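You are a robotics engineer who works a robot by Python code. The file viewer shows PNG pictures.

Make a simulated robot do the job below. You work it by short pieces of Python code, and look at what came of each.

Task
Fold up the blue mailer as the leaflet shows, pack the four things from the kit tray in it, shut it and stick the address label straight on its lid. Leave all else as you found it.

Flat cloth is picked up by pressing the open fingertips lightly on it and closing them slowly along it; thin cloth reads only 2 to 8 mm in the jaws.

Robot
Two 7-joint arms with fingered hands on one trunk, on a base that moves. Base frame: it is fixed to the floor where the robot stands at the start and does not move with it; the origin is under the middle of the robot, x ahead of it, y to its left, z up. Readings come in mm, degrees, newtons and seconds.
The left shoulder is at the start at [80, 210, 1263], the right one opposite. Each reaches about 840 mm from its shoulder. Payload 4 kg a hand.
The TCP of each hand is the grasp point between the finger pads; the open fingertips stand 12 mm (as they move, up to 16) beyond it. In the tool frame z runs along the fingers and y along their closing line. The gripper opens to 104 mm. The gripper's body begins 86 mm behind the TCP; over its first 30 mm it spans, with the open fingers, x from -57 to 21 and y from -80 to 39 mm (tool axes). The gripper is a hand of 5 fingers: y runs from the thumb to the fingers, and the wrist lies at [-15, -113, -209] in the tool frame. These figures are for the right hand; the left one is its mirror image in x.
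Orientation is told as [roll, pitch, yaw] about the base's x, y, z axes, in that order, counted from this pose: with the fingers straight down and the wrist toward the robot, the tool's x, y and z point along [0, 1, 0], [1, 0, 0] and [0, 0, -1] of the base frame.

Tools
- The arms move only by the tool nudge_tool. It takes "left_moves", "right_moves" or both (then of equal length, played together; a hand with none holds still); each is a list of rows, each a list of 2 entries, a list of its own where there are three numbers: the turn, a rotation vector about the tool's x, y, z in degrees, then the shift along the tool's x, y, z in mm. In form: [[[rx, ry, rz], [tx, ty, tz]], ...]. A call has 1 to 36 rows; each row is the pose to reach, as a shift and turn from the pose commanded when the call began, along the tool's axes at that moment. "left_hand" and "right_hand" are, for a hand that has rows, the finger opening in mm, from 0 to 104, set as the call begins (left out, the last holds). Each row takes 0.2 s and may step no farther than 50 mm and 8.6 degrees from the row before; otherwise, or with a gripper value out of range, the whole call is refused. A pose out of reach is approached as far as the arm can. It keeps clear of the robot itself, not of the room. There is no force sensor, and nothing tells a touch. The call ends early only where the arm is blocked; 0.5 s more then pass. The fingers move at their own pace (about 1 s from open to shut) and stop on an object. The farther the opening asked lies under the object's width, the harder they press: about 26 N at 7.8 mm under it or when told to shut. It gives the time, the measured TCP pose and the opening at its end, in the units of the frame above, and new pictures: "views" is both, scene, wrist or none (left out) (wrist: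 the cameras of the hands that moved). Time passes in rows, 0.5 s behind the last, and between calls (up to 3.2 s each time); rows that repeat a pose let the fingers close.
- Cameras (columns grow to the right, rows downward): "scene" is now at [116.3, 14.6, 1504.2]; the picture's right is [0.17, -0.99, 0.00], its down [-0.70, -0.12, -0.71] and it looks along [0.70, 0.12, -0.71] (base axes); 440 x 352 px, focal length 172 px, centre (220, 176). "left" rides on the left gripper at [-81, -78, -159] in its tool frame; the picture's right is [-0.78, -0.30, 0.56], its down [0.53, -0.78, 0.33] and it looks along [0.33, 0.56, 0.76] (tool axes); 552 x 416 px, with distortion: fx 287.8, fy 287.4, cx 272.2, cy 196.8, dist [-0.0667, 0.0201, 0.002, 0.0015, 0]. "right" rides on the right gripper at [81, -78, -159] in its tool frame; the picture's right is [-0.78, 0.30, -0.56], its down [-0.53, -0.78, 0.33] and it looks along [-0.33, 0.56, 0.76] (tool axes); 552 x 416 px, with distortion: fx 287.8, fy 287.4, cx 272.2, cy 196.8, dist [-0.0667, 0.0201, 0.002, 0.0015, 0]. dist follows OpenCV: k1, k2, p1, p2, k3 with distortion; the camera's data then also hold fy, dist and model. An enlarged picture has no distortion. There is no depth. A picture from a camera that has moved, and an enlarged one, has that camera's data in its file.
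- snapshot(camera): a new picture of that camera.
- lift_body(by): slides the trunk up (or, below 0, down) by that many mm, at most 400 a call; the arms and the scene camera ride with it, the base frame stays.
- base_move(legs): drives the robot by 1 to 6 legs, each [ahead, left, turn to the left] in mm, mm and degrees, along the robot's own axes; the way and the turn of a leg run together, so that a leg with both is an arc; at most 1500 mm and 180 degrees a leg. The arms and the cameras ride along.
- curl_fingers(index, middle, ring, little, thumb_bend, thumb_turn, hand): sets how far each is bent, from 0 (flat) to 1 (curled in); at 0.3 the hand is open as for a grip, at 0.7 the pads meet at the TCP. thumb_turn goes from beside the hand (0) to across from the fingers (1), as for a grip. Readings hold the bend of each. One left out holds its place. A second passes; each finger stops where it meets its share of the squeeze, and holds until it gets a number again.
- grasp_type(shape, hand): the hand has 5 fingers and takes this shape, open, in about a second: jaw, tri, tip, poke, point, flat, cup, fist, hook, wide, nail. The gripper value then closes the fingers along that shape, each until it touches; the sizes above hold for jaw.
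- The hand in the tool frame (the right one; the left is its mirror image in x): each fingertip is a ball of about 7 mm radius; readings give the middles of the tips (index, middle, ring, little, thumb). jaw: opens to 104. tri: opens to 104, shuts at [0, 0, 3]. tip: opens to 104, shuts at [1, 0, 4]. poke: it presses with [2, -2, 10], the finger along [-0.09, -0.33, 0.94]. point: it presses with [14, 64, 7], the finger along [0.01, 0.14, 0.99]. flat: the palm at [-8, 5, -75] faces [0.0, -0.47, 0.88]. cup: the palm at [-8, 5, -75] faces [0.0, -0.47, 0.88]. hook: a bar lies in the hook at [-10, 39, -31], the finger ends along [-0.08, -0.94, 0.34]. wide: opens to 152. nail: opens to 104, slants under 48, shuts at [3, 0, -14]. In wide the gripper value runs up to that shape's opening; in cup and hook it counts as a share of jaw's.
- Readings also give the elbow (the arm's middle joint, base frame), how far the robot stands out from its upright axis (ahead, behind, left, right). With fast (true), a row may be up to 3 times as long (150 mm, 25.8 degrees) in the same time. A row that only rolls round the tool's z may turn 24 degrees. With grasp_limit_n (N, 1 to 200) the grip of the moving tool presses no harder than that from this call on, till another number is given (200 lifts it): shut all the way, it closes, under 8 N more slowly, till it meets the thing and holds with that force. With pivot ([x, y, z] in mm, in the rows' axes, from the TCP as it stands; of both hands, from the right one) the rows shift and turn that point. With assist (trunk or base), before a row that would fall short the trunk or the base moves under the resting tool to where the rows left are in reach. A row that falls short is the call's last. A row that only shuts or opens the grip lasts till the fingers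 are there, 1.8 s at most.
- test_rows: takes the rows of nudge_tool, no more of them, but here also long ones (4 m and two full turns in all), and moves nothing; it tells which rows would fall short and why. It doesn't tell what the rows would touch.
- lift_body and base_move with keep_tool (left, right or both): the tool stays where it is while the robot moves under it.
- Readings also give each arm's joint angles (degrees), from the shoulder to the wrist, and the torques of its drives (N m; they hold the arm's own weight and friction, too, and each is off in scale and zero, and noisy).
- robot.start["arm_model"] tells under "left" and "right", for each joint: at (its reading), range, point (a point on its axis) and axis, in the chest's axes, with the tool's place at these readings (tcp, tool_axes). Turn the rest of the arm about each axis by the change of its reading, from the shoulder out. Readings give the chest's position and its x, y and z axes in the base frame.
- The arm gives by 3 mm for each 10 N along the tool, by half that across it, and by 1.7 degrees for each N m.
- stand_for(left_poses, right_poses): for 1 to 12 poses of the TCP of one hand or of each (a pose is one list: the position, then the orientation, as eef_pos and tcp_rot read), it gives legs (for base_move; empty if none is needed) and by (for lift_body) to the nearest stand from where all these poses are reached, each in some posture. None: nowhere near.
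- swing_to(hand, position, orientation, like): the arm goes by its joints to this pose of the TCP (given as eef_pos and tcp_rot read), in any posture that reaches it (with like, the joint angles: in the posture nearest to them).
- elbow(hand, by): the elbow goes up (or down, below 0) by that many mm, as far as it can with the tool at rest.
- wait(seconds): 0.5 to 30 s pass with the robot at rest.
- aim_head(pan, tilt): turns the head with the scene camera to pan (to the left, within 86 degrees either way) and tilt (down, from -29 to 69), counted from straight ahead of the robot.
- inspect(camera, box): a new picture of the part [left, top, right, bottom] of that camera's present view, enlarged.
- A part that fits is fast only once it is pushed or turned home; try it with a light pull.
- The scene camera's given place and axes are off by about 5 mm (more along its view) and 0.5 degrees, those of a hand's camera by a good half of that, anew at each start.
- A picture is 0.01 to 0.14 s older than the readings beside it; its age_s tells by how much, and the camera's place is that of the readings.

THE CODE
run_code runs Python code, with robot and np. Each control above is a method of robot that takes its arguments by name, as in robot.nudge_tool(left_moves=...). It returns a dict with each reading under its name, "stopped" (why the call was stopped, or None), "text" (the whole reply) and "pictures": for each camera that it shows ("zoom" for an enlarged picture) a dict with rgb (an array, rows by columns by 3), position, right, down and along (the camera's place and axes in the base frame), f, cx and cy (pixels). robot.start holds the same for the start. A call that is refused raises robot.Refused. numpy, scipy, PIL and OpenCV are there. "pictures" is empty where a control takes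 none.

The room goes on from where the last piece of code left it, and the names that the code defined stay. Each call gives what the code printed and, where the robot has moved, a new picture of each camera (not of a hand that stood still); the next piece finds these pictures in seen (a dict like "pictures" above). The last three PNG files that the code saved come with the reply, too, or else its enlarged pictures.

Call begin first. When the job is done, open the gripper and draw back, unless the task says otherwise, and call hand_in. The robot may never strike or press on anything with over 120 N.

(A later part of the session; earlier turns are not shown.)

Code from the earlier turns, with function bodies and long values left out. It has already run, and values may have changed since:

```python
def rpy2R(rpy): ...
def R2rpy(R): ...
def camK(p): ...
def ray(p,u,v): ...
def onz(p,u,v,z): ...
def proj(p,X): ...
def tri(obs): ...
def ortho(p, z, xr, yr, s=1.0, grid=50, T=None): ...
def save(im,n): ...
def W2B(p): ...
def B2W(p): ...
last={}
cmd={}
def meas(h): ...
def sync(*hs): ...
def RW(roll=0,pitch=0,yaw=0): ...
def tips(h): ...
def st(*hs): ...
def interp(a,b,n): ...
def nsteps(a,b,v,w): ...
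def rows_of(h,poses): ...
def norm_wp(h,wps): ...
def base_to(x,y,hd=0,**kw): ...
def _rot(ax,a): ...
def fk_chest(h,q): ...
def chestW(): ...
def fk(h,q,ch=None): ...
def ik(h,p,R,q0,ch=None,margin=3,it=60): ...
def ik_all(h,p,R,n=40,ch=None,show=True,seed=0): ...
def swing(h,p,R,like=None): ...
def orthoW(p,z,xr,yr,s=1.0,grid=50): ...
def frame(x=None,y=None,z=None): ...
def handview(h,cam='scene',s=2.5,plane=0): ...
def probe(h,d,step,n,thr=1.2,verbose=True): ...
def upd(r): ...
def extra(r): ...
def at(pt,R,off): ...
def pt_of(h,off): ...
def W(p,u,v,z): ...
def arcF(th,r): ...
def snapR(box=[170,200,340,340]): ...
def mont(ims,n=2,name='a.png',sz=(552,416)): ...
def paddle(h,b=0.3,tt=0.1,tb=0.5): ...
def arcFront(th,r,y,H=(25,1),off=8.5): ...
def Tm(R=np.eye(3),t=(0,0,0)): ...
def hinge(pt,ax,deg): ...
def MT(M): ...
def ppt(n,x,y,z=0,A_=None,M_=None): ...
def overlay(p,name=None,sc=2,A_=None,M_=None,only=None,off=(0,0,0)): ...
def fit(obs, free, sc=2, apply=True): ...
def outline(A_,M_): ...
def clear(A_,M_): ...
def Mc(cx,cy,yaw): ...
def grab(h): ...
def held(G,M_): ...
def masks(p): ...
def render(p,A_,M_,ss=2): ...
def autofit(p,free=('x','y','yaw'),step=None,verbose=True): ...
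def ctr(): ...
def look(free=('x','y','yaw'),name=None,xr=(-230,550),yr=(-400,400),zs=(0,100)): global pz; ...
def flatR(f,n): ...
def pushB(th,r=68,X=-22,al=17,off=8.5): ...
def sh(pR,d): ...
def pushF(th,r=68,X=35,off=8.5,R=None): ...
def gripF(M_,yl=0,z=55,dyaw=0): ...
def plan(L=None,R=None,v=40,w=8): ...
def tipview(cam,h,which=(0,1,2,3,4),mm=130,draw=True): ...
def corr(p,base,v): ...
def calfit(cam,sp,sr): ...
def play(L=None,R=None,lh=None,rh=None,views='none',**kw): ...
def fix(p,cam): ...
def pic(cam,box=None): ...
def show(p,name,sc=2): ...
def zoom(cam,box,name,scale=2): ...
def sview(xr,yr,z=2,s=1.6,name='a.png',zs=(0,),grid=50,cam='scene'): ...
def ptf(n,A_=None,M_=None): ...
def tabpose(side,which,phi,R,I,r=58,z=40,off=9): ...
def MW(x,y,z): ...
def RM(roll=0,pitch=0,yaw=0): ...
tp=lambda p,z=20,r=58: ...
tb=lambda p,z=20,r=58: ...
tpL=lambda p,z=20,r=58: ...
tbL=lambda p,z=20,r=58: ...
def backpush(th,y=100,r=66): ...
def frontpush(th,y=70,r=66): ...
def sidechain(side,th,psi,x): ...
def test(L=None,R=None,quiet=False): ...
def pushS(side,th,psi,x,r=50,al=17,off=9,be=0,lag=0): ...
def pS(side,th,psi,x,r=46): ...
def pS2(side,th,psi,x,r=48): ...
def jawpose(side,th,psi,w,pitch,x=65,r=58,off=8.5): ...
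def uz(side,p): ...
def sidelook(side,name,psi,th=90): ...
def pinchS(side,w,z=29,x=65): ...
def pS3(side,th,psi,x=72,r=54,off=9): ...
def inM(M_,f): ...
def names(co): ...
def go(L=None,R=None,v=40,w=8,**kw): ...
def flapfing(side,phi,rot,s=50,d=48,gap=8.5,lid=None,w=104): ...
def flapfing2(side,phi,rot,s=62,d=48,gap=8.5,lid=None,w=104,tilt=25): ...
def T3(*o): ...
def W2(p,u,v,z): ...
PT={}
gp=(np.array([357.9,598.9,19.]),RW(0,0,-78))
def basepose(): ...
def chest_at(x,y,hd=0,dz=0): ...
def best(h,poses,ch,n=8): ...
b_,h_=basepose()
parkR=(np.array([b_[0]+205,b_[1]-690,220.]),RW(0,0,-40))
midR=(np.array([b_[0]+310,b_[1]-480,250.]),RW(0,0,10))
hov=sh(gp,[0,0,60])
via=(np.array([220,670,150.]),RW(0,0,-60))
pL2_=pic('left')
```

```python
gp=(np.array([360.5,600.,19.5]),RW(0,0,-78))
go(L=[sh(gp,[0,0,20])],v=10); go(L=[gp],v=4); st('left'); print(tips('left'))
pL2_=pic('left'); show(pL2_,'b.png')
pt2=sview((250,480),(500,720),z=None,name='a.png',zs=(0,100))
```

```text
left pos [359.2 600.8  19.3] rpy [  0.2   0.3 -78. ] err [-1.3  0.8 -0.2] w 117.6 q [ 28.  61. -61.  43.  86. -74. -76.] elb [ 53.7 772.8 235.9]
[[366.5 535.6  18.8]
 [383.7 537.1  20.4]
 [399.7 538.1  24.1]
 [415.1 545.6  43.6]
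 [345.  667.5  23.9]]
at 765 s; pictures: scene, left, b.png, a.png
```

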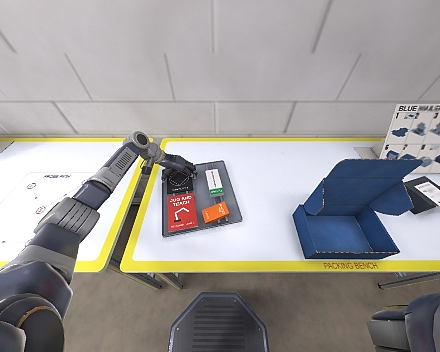

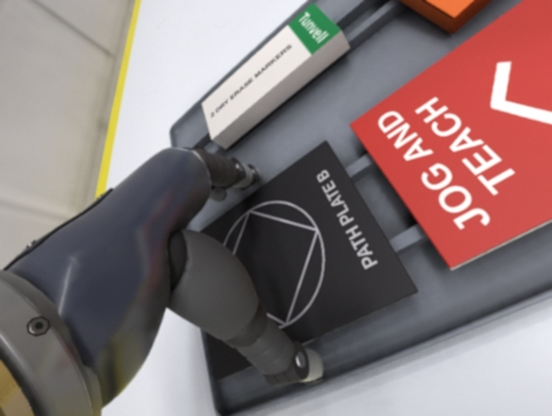

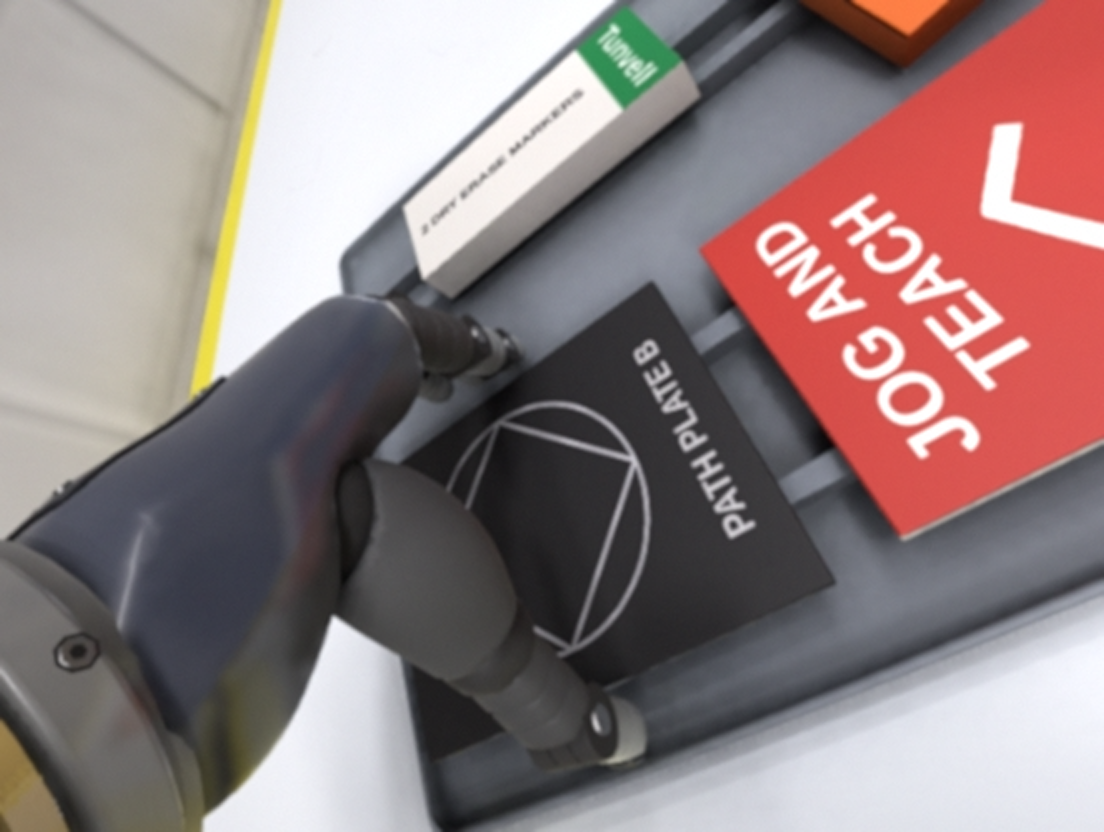

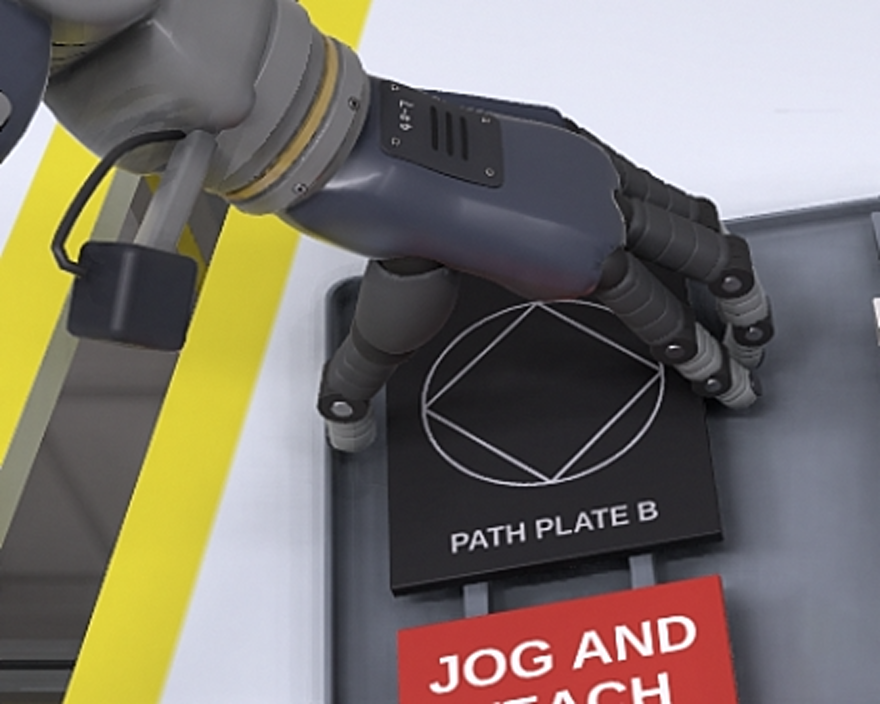

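```python
go(L=[sh(gp,[0,-0.5,-1.5])],v=2)
go(L=[None]*6,lh=90,grasp_limit_n=18); st('left'); print(tips('left')); print(np.round(last['left_joint torques'],1))
go(L=[sh(cmd['left'],[0,0,15]),None],v=3); st('left'); print(tips('left')); print(np.round(last['left_joint torques'],1))
pL2_=pic('left'); show(pL2_,'b.png')
pt2=sview((250,480),(500,720),z=None,name='a.png',zs=(0,100))
```

```text
left pos [359.5 598.8  19.5] rpy [  0.1   0.5 -78.2] err [-1.  -0.7  1.5] w 99.6 q [ 28.  61. -61.  43.  86. -75. -76.] elb [ 55.2 770.3 239.5]
[[365.8 539.8  17.8]
 [382.6 543.8  16.7]
 [398.9 547.4  18.9]
 [412.1 553.1  36.8]
 [345.9 658.   19.1]]
[-0.   9.8  4.   4.3  0.7  0.1  0.1]
left pos [358.4 599.7  32.6] rpy [  0.    0.  -78.2] err [-2.1  0.2 -0.4] w 88.4 q [ 29.  62. -61.  45.  86. -76. -74.] elb [ 52.5 776.4 240.4]
[[364.  547.9  28.4]
 [379.9 550.9  28.6]
 [395.8 553.   32.8]
 [410.9 558.1  48.7]
 [347.6 650.3  29.7]]
[ 0.2 11.3  5.5  5.3  0.9  0.2  0.2]
at 770 s; pictures: scene, left, b.png, a.png
```

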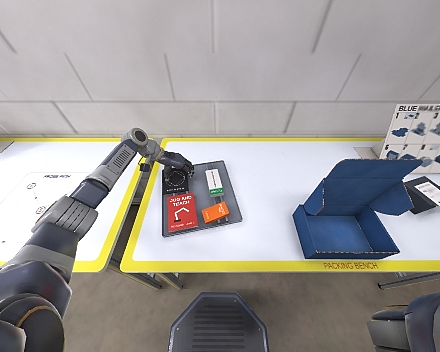

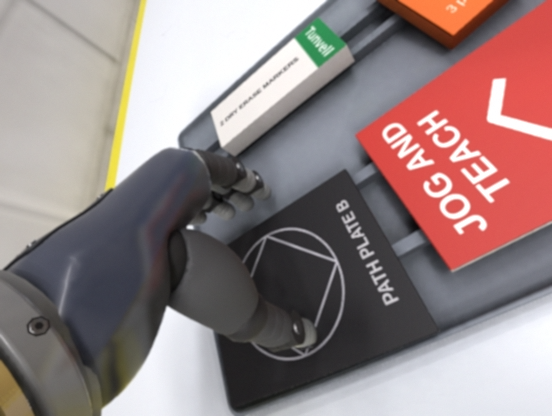

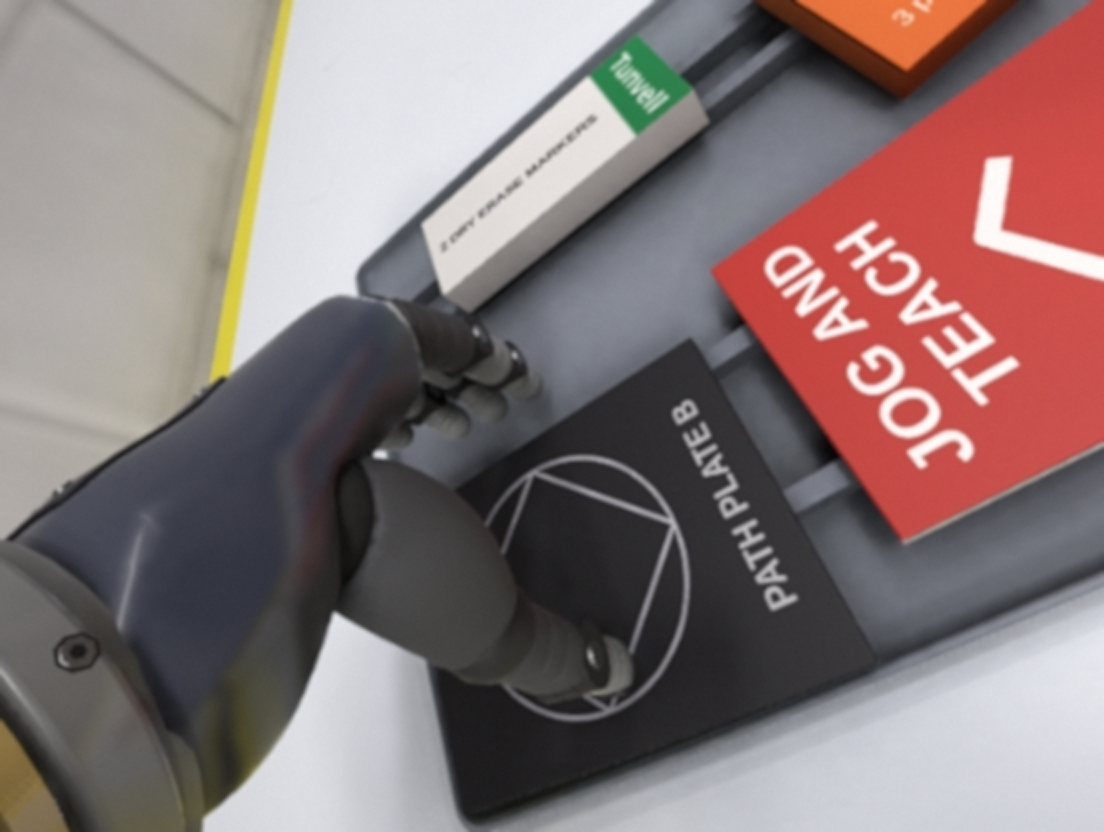

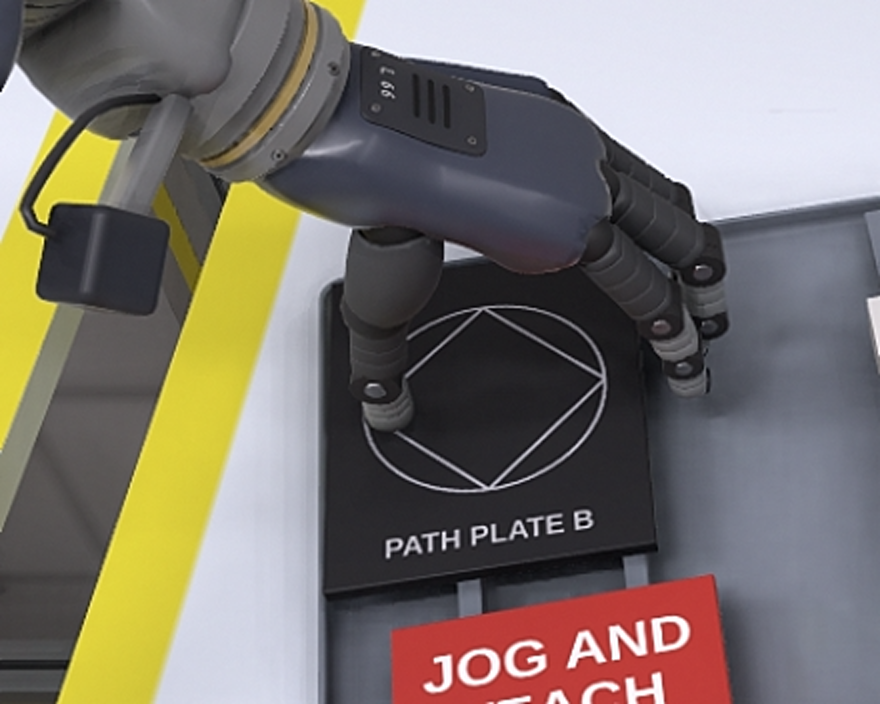

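```python
go(L=[sh(cmd['left'],[0,0,60])],v=10)
go(L=[sh(cmd['left'],[0,0,25])],v=10,lh=130)
pL2_=pic('left'); 
L_=sview((270,450),(530,710),z=None,name='b.png',zs=(0,30),cam='left')
S_=sview((250,480),(500,720),z=None,name='a.png',zs=(0,30))
```

```text
at 772 s; pictures: scene, left, b.png, a.png
```

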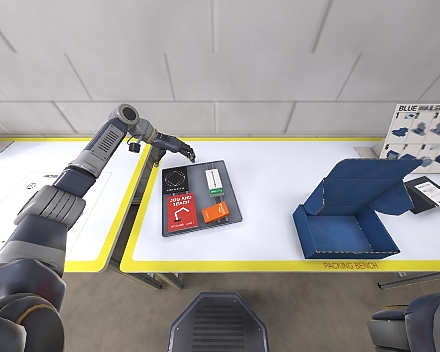

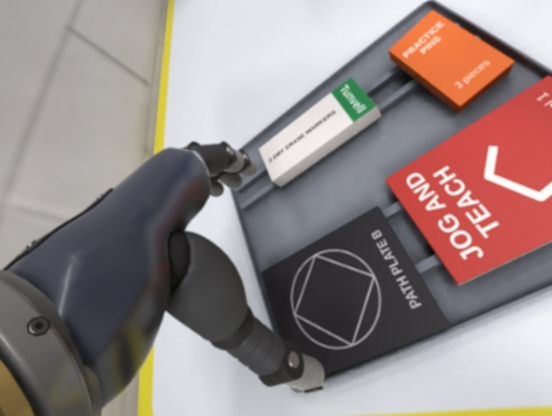

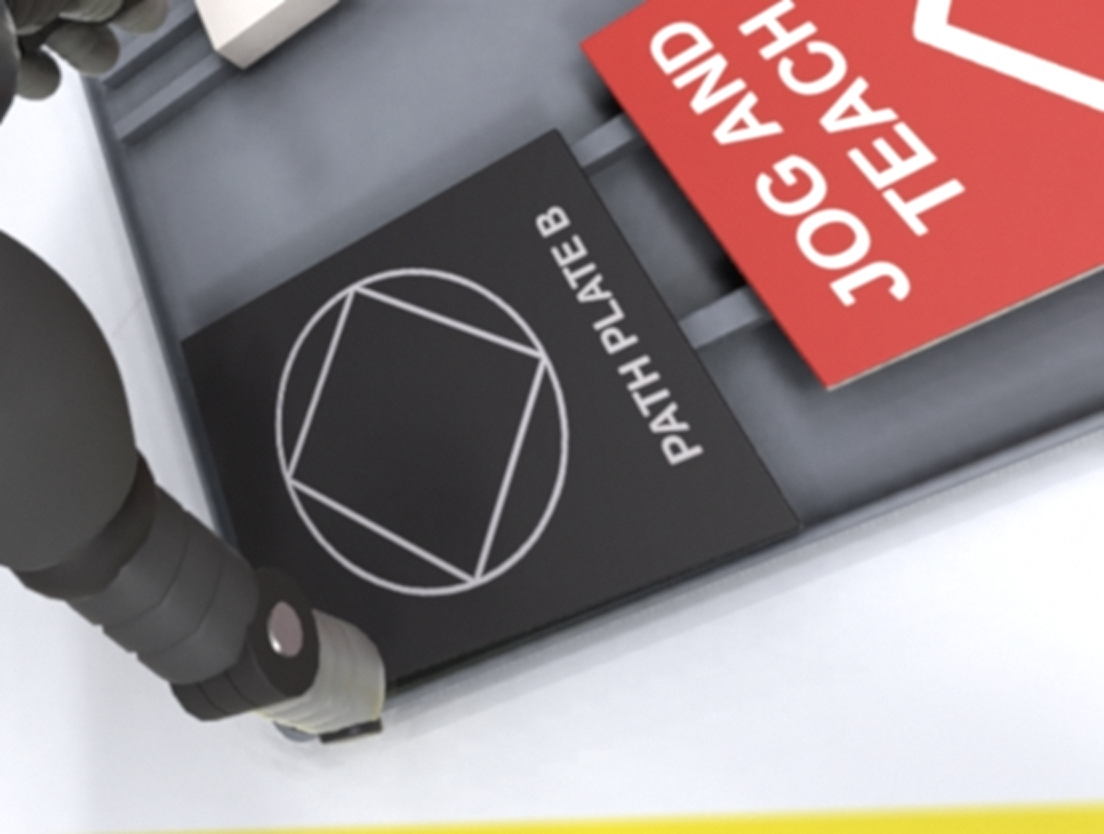

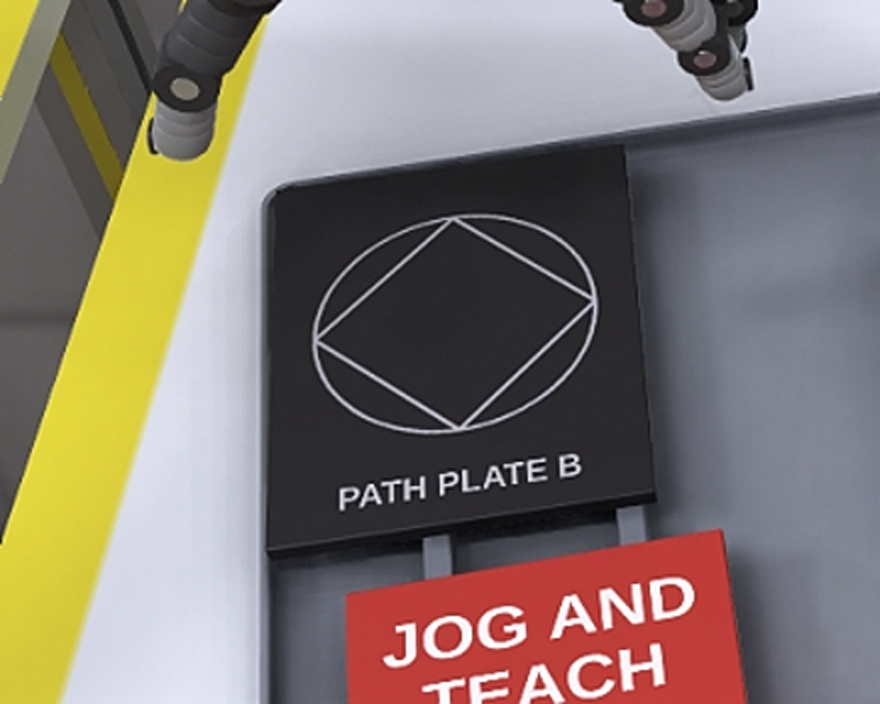

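```python
for k,o in {'nr':[(S_,656,491),(L_,556,129)],'nl':[(S_,267,549),(L_,798,524)],'fr':[(S_,624,144),(L_,183,339)],
 'sq far':[(S_,453,218),(L_,289,480)],'sq right':[(S_,595,301),(L_,354,287)],'sq near':[(S_,459,429),(L_,544,357)],'sq left':[(S_,316,341),(L_,476,582)],
 'book fr':[(S_,722,530),(L_,582,45)],'book fl':[(S_,346,595),(L_,829,387)]}.items():
    X_,res_=T3(*o); PT['p '+k]=X_; print(k,X_,res_)
st('left'); print(tips('left'))
print(T3((S_,727,82),(L_,130,10)))
print((np.array(proj(S_,W2B(tips('left'))))*2+.5).round(), (np.array(proj(L_,W2B(tips('left'))))*2+.5).round())
```

```text
nr [301.5 551.8  17.7] [0.3, 0.3]
nl [280.7 659.   17.7] [0.6, 0.6]
fr [436.  578.3  20.6] [0.0, 0.0]
sq far [404.9 628.   19.6] [0.3, 0.3]
sq right [371.8 578.7  19.2] [0.6, 0.6]
sq near [323.1 611.9  18.5] [0.7, 0.7]
sq left [356.6 661.1  17.7] [0.6, 0.6]
book fr [286.8 531.   19.5] [0.3, 0.3]
book fl [264.1 633.1  19.6] [0.5, 0.5]
left pos [358.3 599.  116.4] rpy [  0.    0.  -78.2] err [-2.2 -0.5 -1.6] w 128.8 q [ 31.  69. -59.  52.  88. -83. -66.] elb [ 64.6 792.4 271.2]
[[367.3 526.4 120.9]
 [383.2 530.8 120.2]
 [400.4 532.8 123. ]
 [414.3 541.4 144.6]
 [343.7 669.5 121.7]]
(array([370. , 526.6, 119.2]), [2.7, 2.7])
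[[ 728.   75.]
 [ 718.   36.]
 [ 716.  -14.]
 [ 682. -105.]
 [ 184.  132.]] [[145.   3.]
 [ 98.  45.]
 [ 40.  74.]
 [-64.  95.]
 [348. 679.]]
at 772 s; pictures: none, as the robot has not moved
```

```python
S2=sview((200,320),(620,690),z=None,name='a.png',zs=(0,20))
L2=sview((200,320),(620,690),z=None,name='b.png',zs=(0,20),cam='left')
R2=sview((90,480),(330,700),z=None,name='c.png',zs=(0,20),cam='left')
```

```text
at 772 s; pictures: a.png, b.png, c.png
```

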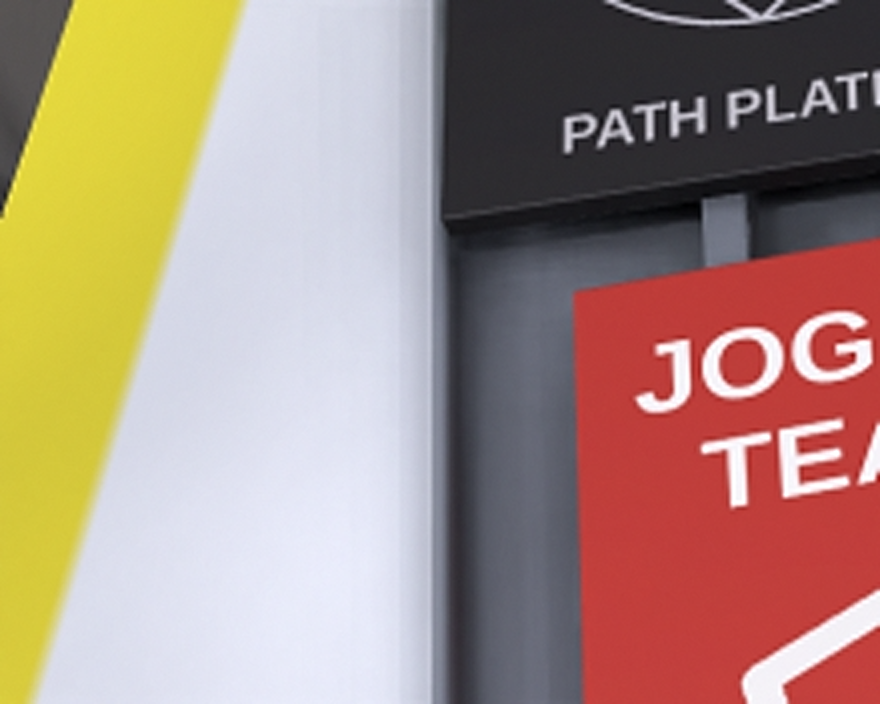

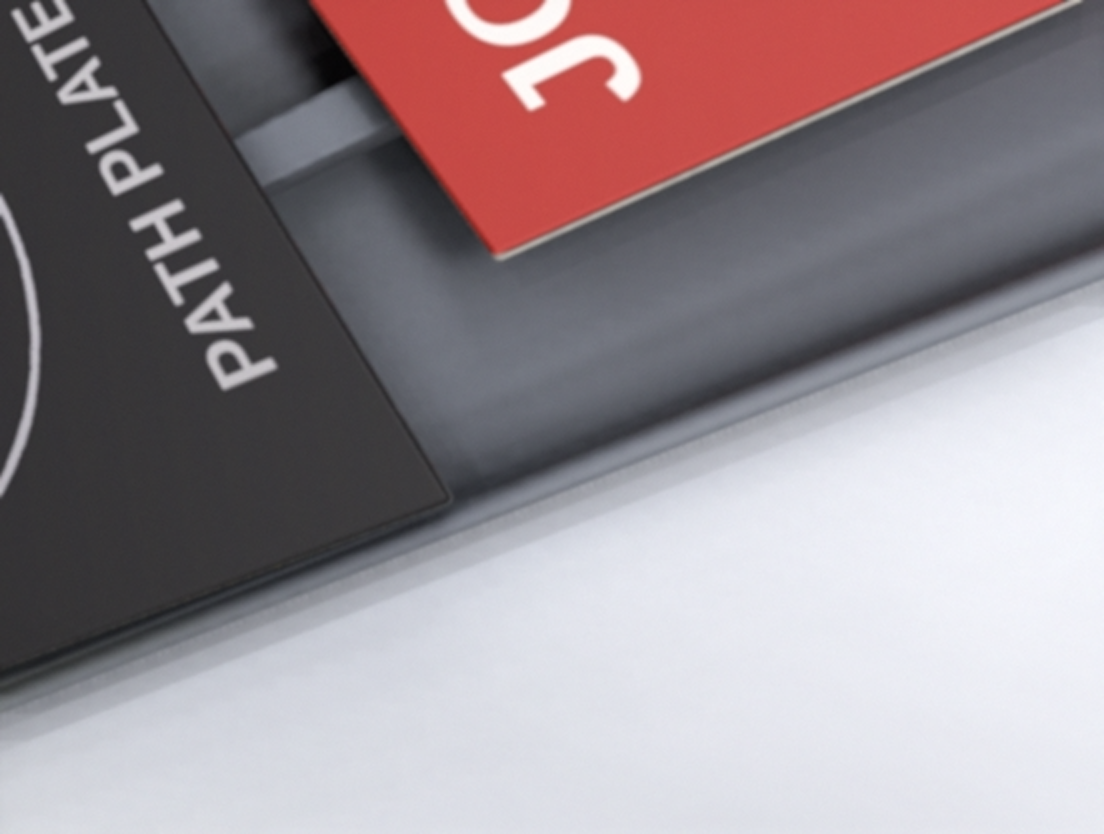

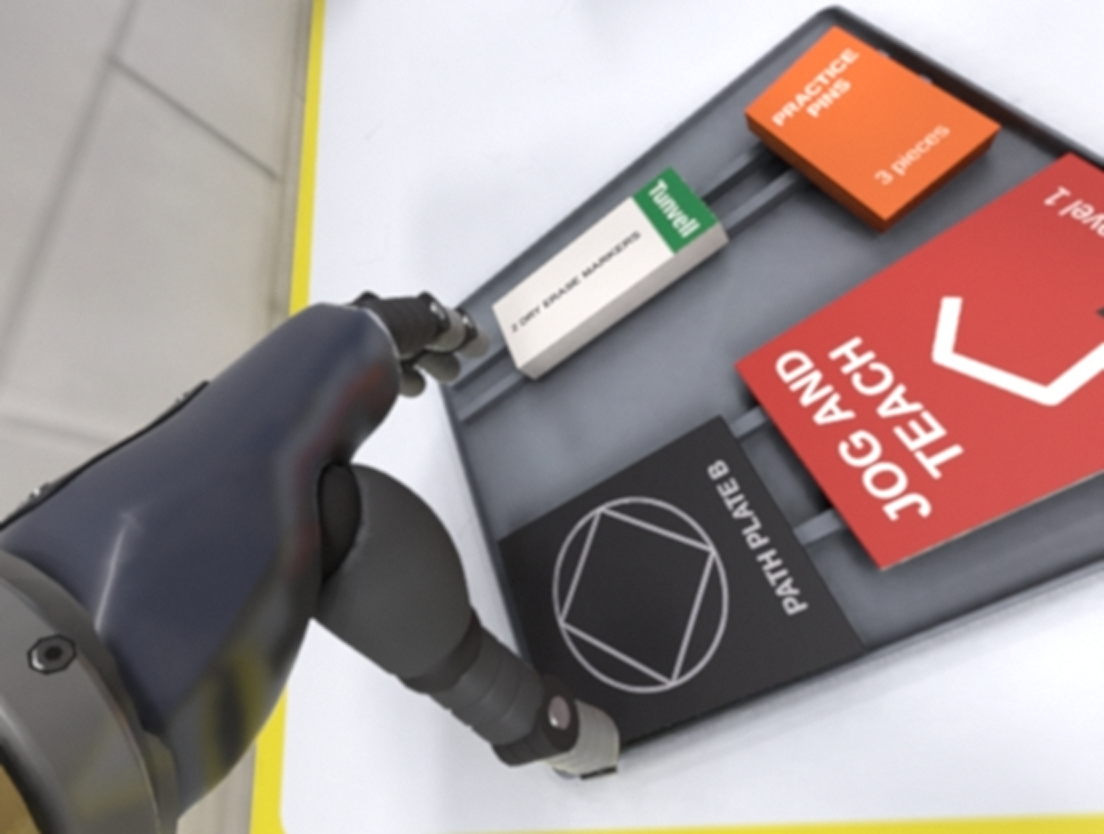

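```python
tp_=(np.array([350.,603,42.]),RW(0,0,-78))
go(L=[sh(tp_,[0,0,30])],v=15,lh=24); go(L=[tp_,None],v=8); st('left'); print(tips('left'))
probe('left',[0,0,-1],1.5,12,thr=1.6)
st('left'); print(tips('left'))
```

```text
left pos [349.6 603.3  42.3] rpy [  0.    0.  -78.2] err [-0.4  0.3  0.3] w 23.4 q [ 32.  62. -62.  49.  86. -77. -72.] elb [ 44.8 787.1 237.9]
[[347.1 585.2  38.7]
 [363.7 586.2  38.4]
 [380.2 589.1  42.4]
 [396.6 590.2  54. ]
 [345.7 623.3  39.3]]
[350.  603.   40.5] e [ 0.1 -0.6  1. ] df [0. 0. 0. 0. 0.] tq [0.2, 10.3, 5.6, 5.0, 0.8, 0.3, 0.2]
[350. 603.  39.] e [ 0.4  0.6 -1.6] df [0. 0. 0. 0. 0.] tq [0.1, 10.5, 5.6, 5.3, 0.8, 0.3, 0.2]
[350.  603.   37.5] e [-0.8 -0.5 -0.7] df [0. 0. 0. 0. 0.] tq [0.1, 10.4, 5.7, 5.4, 0.8, 0.4, 0.2]
[350. 603.  36.] e [-1.1 -0.7 -1.3] df [0. 0. 0. 0. 0.] tq [0.2, 10.4, 5.6, 5.6, 0.8, 0.3, 0.2]
[350.  603.   34.5] e [-1.1  0.4 -0.1] df [0. 0. 0. 0. 0.] tq [0.2, 10.7, 5.6, 5.6, 0.8, 0.3, 0.2]
[350. 603.  33.] e [-0.5 -1.6 -1.1] df [0. 0. 0. 0. 0.] tq [0.2, 10.4, 5.5, 5.6, 0.8, 0.3, 0.2]
[350.  603.   31.5] e [-0.5 -1.6  0.2] df [0. 0. 0. 0. 0.] tq [0.0, 9.7, 4.8, 4.5, 0.6, 0.2, 0.1]
[350. 603.  30.] e [-0.5 -1.4  1.6] df [2. 0. 0. 0. 0.] tq [0.1, 9.7, 4.5, 4.4, 0.5, 0.3, 0.2]
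left pos [349.1 601.9  31.9] rpy [  0.   -0.1 -78.2] err [-0.9 -1.1  1.9] w 24.7 q [ 31.  61. -62.  48.  85. -76. -73.] elb [ 44.7 783.6 232.6]
[[347.2 582.1  27.6]
 [363.2 584.8  28. ]
 [379.6 587.7  32. ]
 [396.  588.8  43.6]
 [345.1 621.9  28.9]]
at 780 s; pictures: scene, left
```

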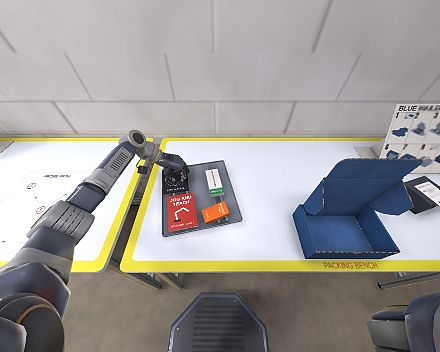

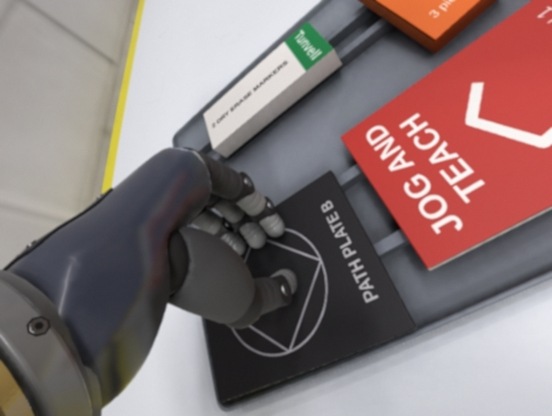

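```python
er=np.array([np.sin(np.radians(12)),-np.cos(np.radians(12)),0]); ef=np.array([np.cos(np.radians(12)),np.sin(np.radians(12)),0])
go(L=[sh(cmd['left'],[0,0,-0.5])],v=2)
go(L=[sh(cmd['left'],er*24)],v=3); st('left'); print(tips('left'))
go(L=[sh(cmd['left'],[0,0,70])],v=10)
pt2=sview((80,520),(320,740),z=20,s=2,name='a.png',zs=(0,30))
```

```text
left pos [354.  579.2  31.3] rpy [  0.   -0.1 -78.2] err [-1.  -0.3  1.8] w 25.6 q [ 28.  61. -61.  47.  85. -75. -71.] elb [ 54.4 771.  232.1]
[[351.1 561.3  27.9]
 [369.4 561.4  28.4]
 [384.5 565.   31.4]
 [401.  566.1  43. ]
 [350.2 596.6  29.4]]
at 785 s; pictures: scene, left, a.png
```

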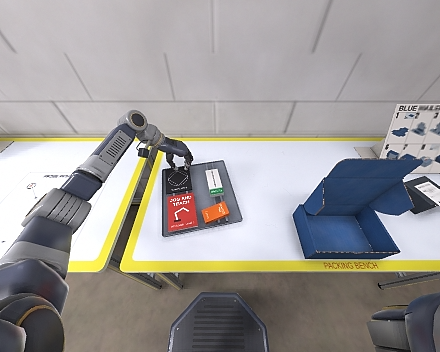

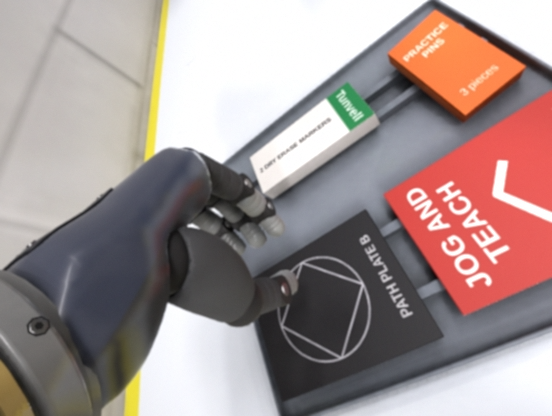

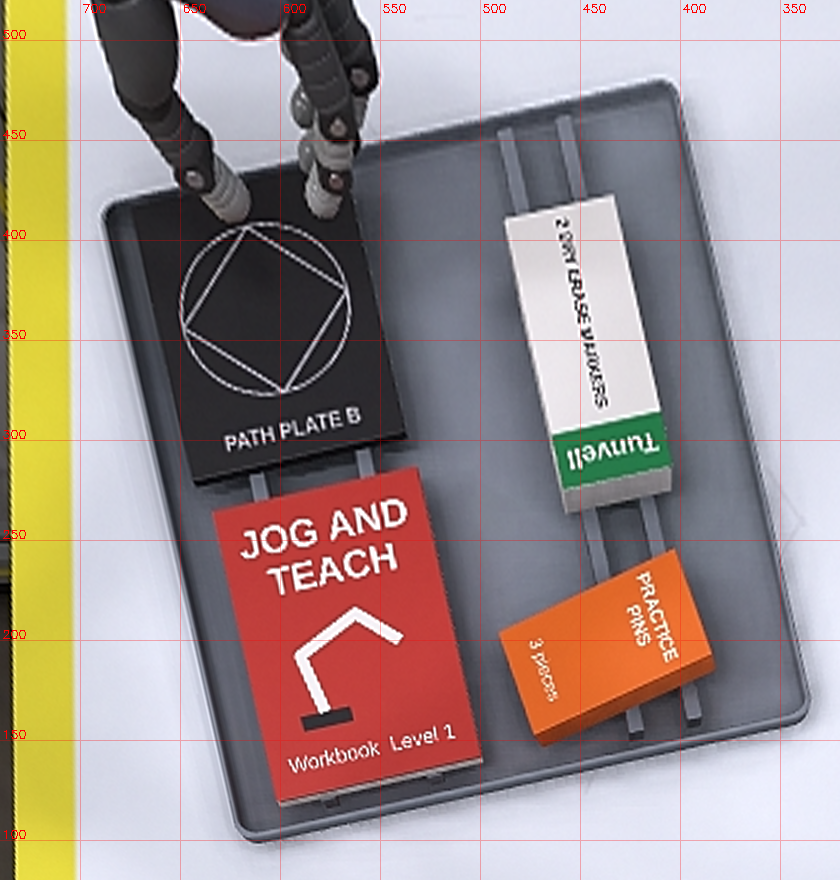

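```python
tp_=(np.array([352.,603,29.3]),RW(0,0,-78))
go(L=[sh(tp_,[0,0,12])],v=12); go(L=[tp_],v=3)
go(L=[sh(cmd['left'],er*17)],v=3)
go(L=[sh(cmd['left'],[0,0,60])],v=10)
go(L=[(np.array([360,594,85.]),None)],v=10,lh=125)
pt2=sview((250,480),(500,720),z=20.5,s=3,name=None,zs=(0,30))
pL2_=pic('left'); save(np.hstack([orthoW(pt2,20.5,(250,460),(500,700),3,20),orthoW(pL2_,20.5,(250,460),(500,700),3,20)]),'a.png')
```

```text
at 792 s; pictures: scene, left, a.png
```

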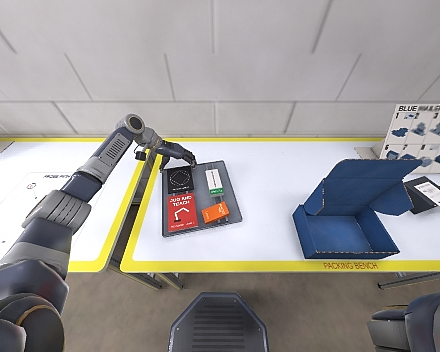

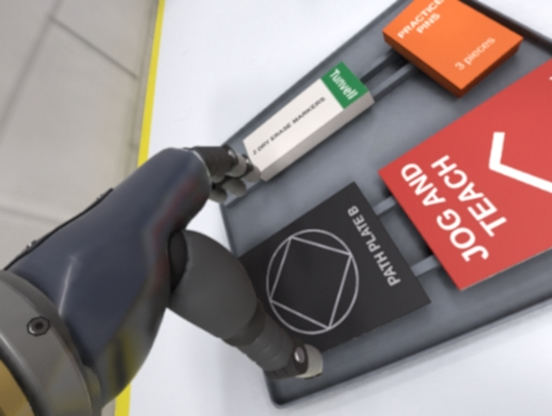

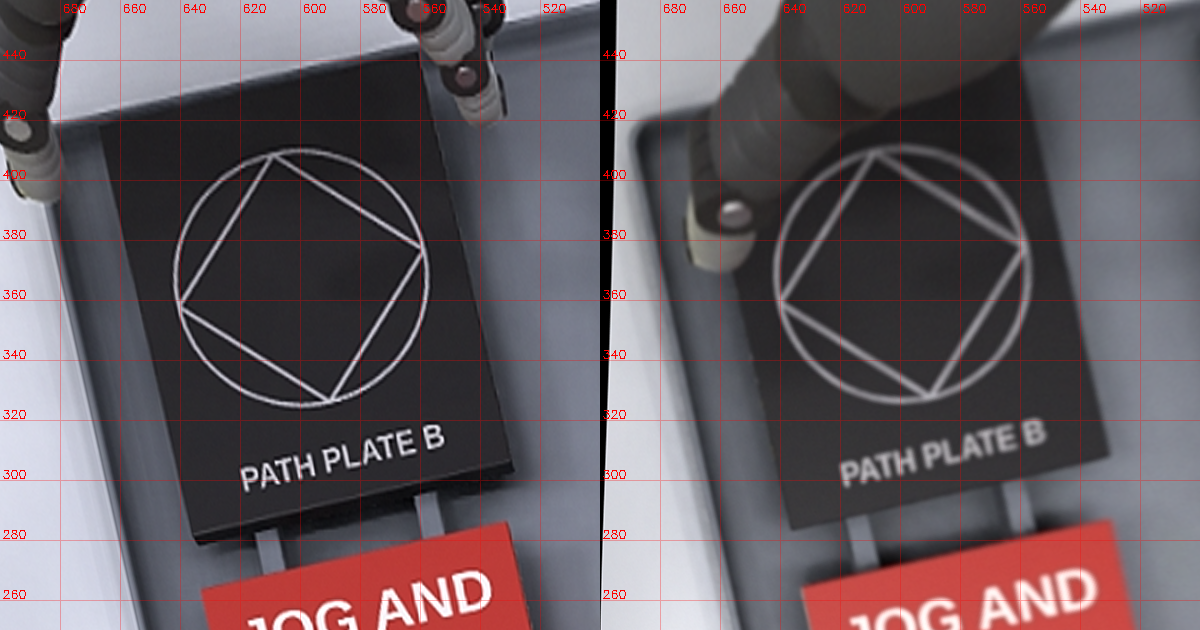

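```python
gp=(np.array([364.,597.5,15.]),RW(0,0,-77.4))
go(L=[sh(gp,[0,0,25])],v=12,lh=120); go(L=[gp,None],v=3); st('left'); print(tips('left'))
go(L=[None]*6,lh=98,grasp_limit_n=18); st('left'); print(tips('left')); print(np.round(last['left_joint torques'],1))
S_=sview((250,480),(500,720),z=None,name='a.png',zs=(0,60))
```

```text
left pos [364.  597.1  15.2] rpy [  0.    0.2 -77.9] err [ 0.  -0.4  0.2] w 119.0 q [ 27.  61. -60.  41.  85. -74. -76.] elb [ 54.5 768.3 234.6]
[[371.8 531.1  17.1]
 [388.8 533.5  15.3]
 [404.6 535.4  20. ]
 [417.7 545.8  37.1]
 [349.6 663.5  18.2]]
left pos [363.8 596.6  17.5] rpy [  0.1   0.6 -77.8] err [-0.2 -0.9  2.5] w 101.2 q [ 27.  61. -60.  41.  85. -75. -76.] elb [ 58.5 767.3 234.3]
[[371.  535.1  16.2]
 [388.  538.5  14.6]
 [403.9 542.2  17.5]
 [417.  552.1  34.8]
 [351.9 654.7  17.1]]
[-0.2 10.   4.5  5.5  0.8  0.3  0.2]
at 797 s; pictures: scene, left, a.png
```

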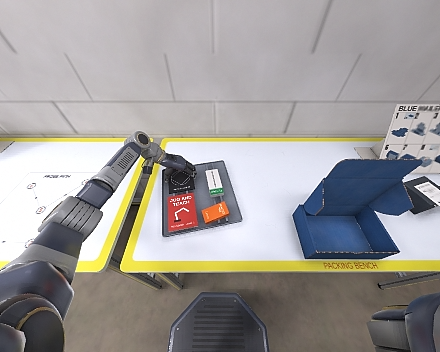

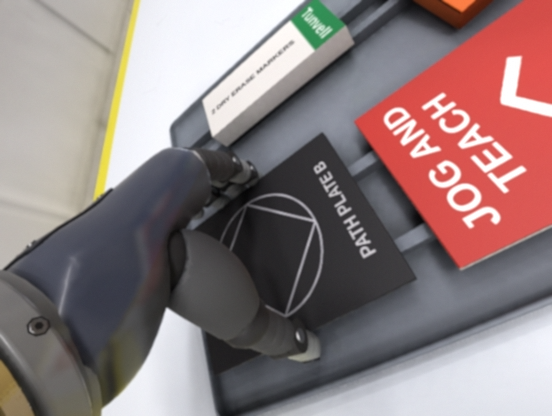

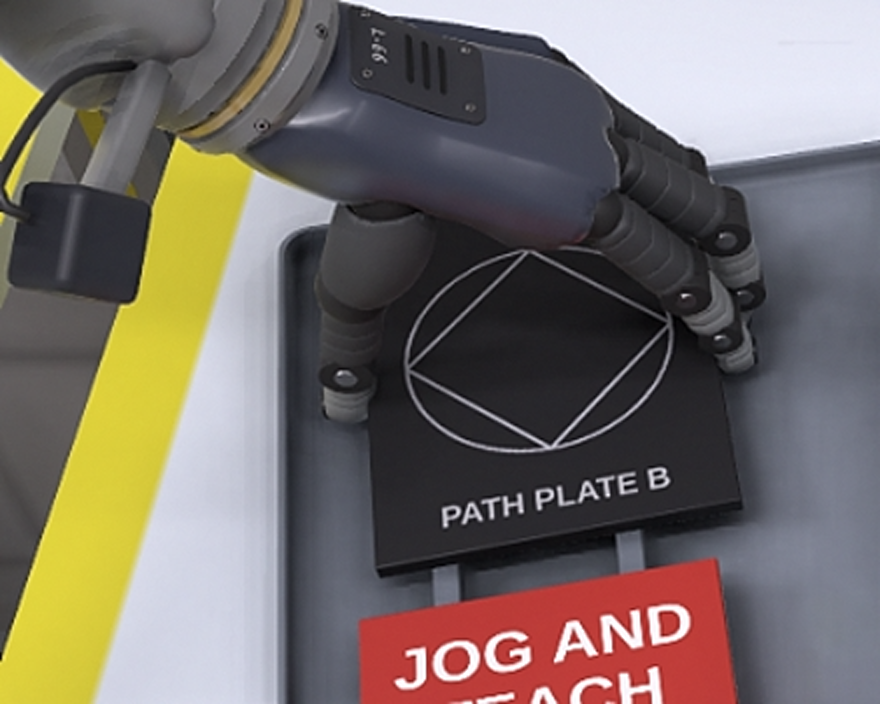

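```python
go(L=[sh(cmd['left'],[0,0,16]),None],v=2); st('left'); print(tips('left')); print(np.round(last['left_joint torques'],1))
S_=sview((250,480),(500,720),z=None,name='a.png',zs=(0,60))
L_=sview((270,450),(530,710),z=None,name='b.png',zs=(20,40),cam='left')
```

```text
left pos [361.8 599.1  30.6] rpy [  0.    0.2 -77.8] err [-2.2  1.6 -0.4] w 100.3 q [ 28.  62. -61.  44.  86. -75. -74.] elb [ 53.6 775.9 243. ]
[[368.5 539.4  28.7]
 [385.4 543.   27.6]
 [401.2 547.   30.3]
 [415.  554.7  48.2]
 [348.6 658.6  30. ]]
[ 0.3 11.5  5.7  5.8  0.9  0.3  0.2]
at 800 s; pictures: scene, left, a.png, b.png
```

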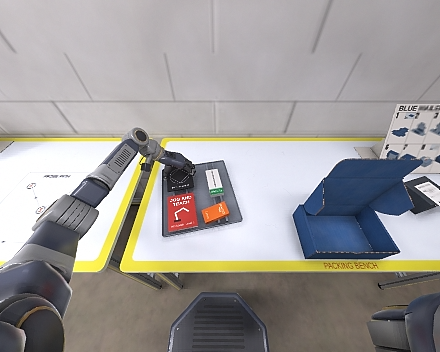

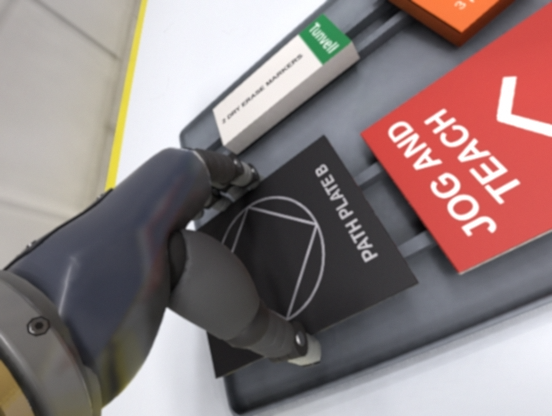

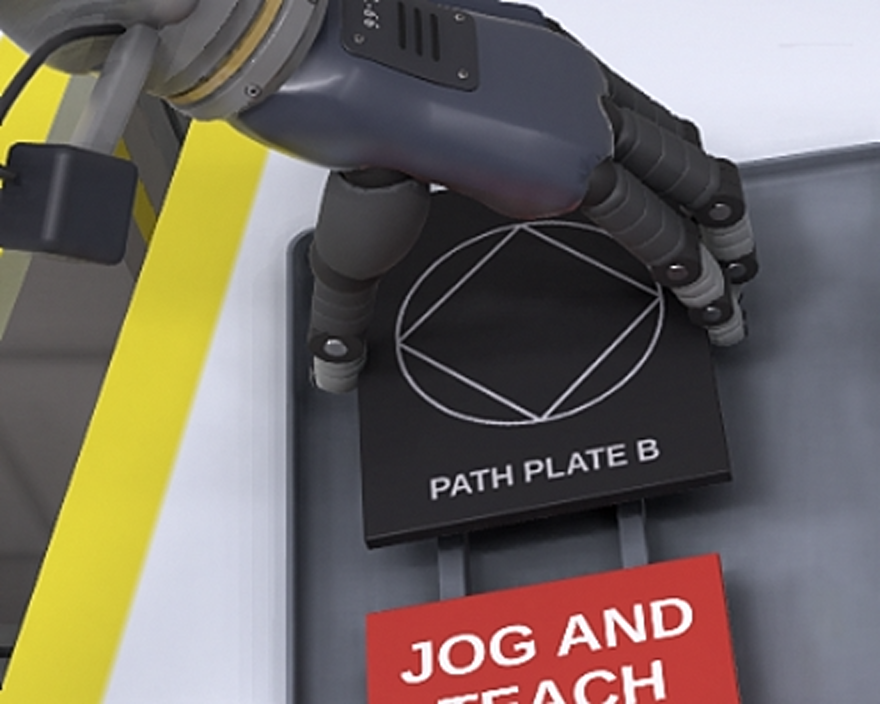

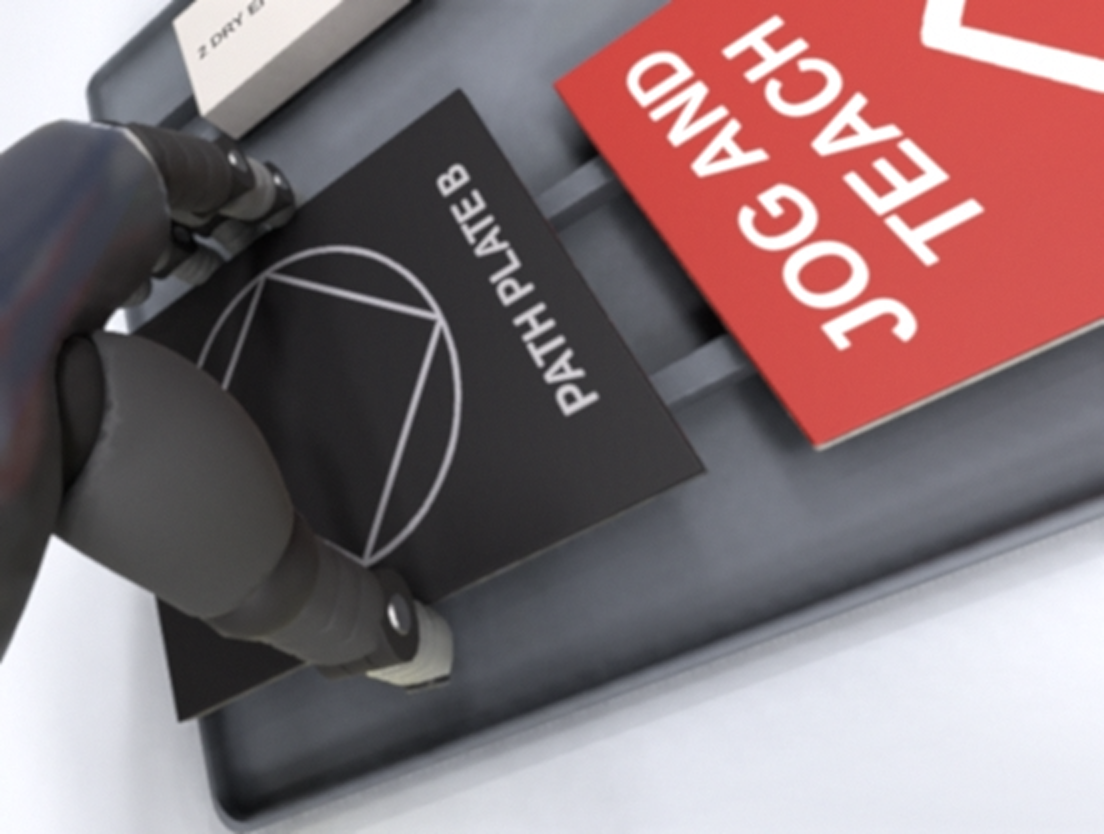

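```python
c0=pic('left',[200,110,440,380])
go(L=[sh(cmd['left'],[0,0,35])],v=6)
upd(robot.wait(seconds=3))
go(L=[(np.array([235,570,72.]),RW(0,0,-55))],v=12,w=3); st('left')
c1=pic('left',[200,110,440,380])
save(np.hstack([c0['rgb'],c1['rgb']]),'a.png')
```

```text
left pos [235.  570.3  71.8] rpy [  0.2  -0.2 -55.1] err [ 0.   0.3 -0.2] w 97.0 q [ 56.  47. -74.  98.  63. -73. -26.] elb [-58.3 822.6 177.2]
at 807 s; pictures: scene, left, a.png
```

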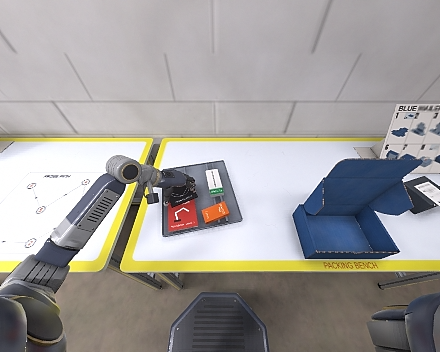

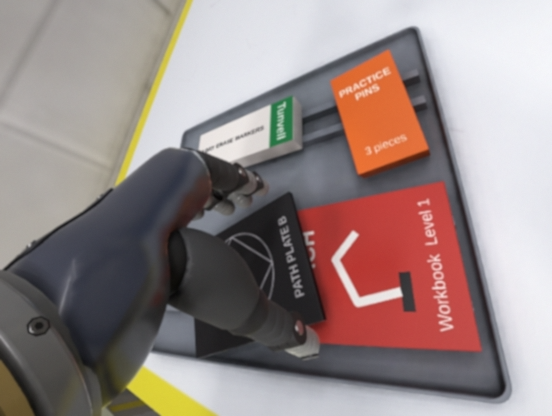

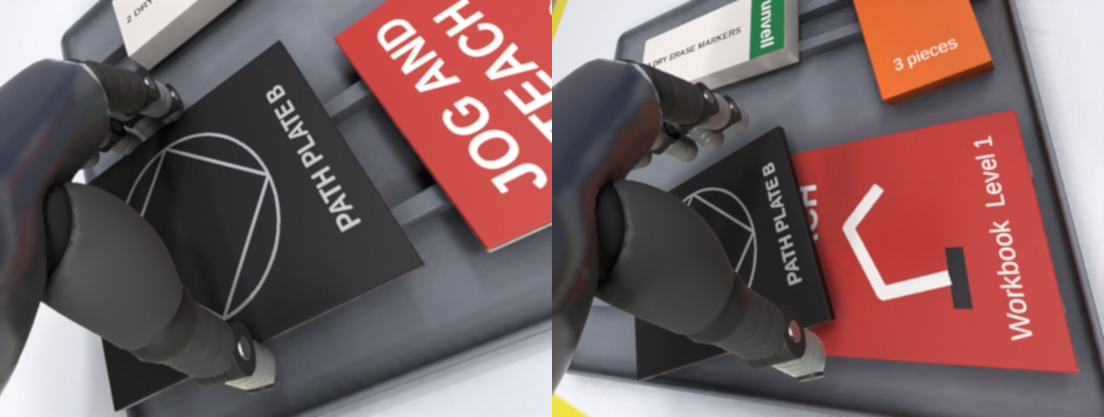

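```python
go(L=[(np.array([215,640,170.]),RW(0,0,-60))],v=20,lh=107)
pt2=sview((80,520),(320,740),z=24,s=2,name='a.png',zs=(0,30))
cam_=B2W(pt2['position']); print(cam_)
pv=np.array([215,560,330.]); xdir=(pv-cam_)/np.linalg.norm(pv-cam_)
Rv=frame(x=xdir,y=[0.3,-1,0]); print(R2rpy(Rv)); test(L=[(pv,Rv)])
```

```text
[-125.2  420.4  613. ]
[-37.6   2.7 -69.8]
every row is in reach
at 811 s; pictures: scene, left, a.png
```

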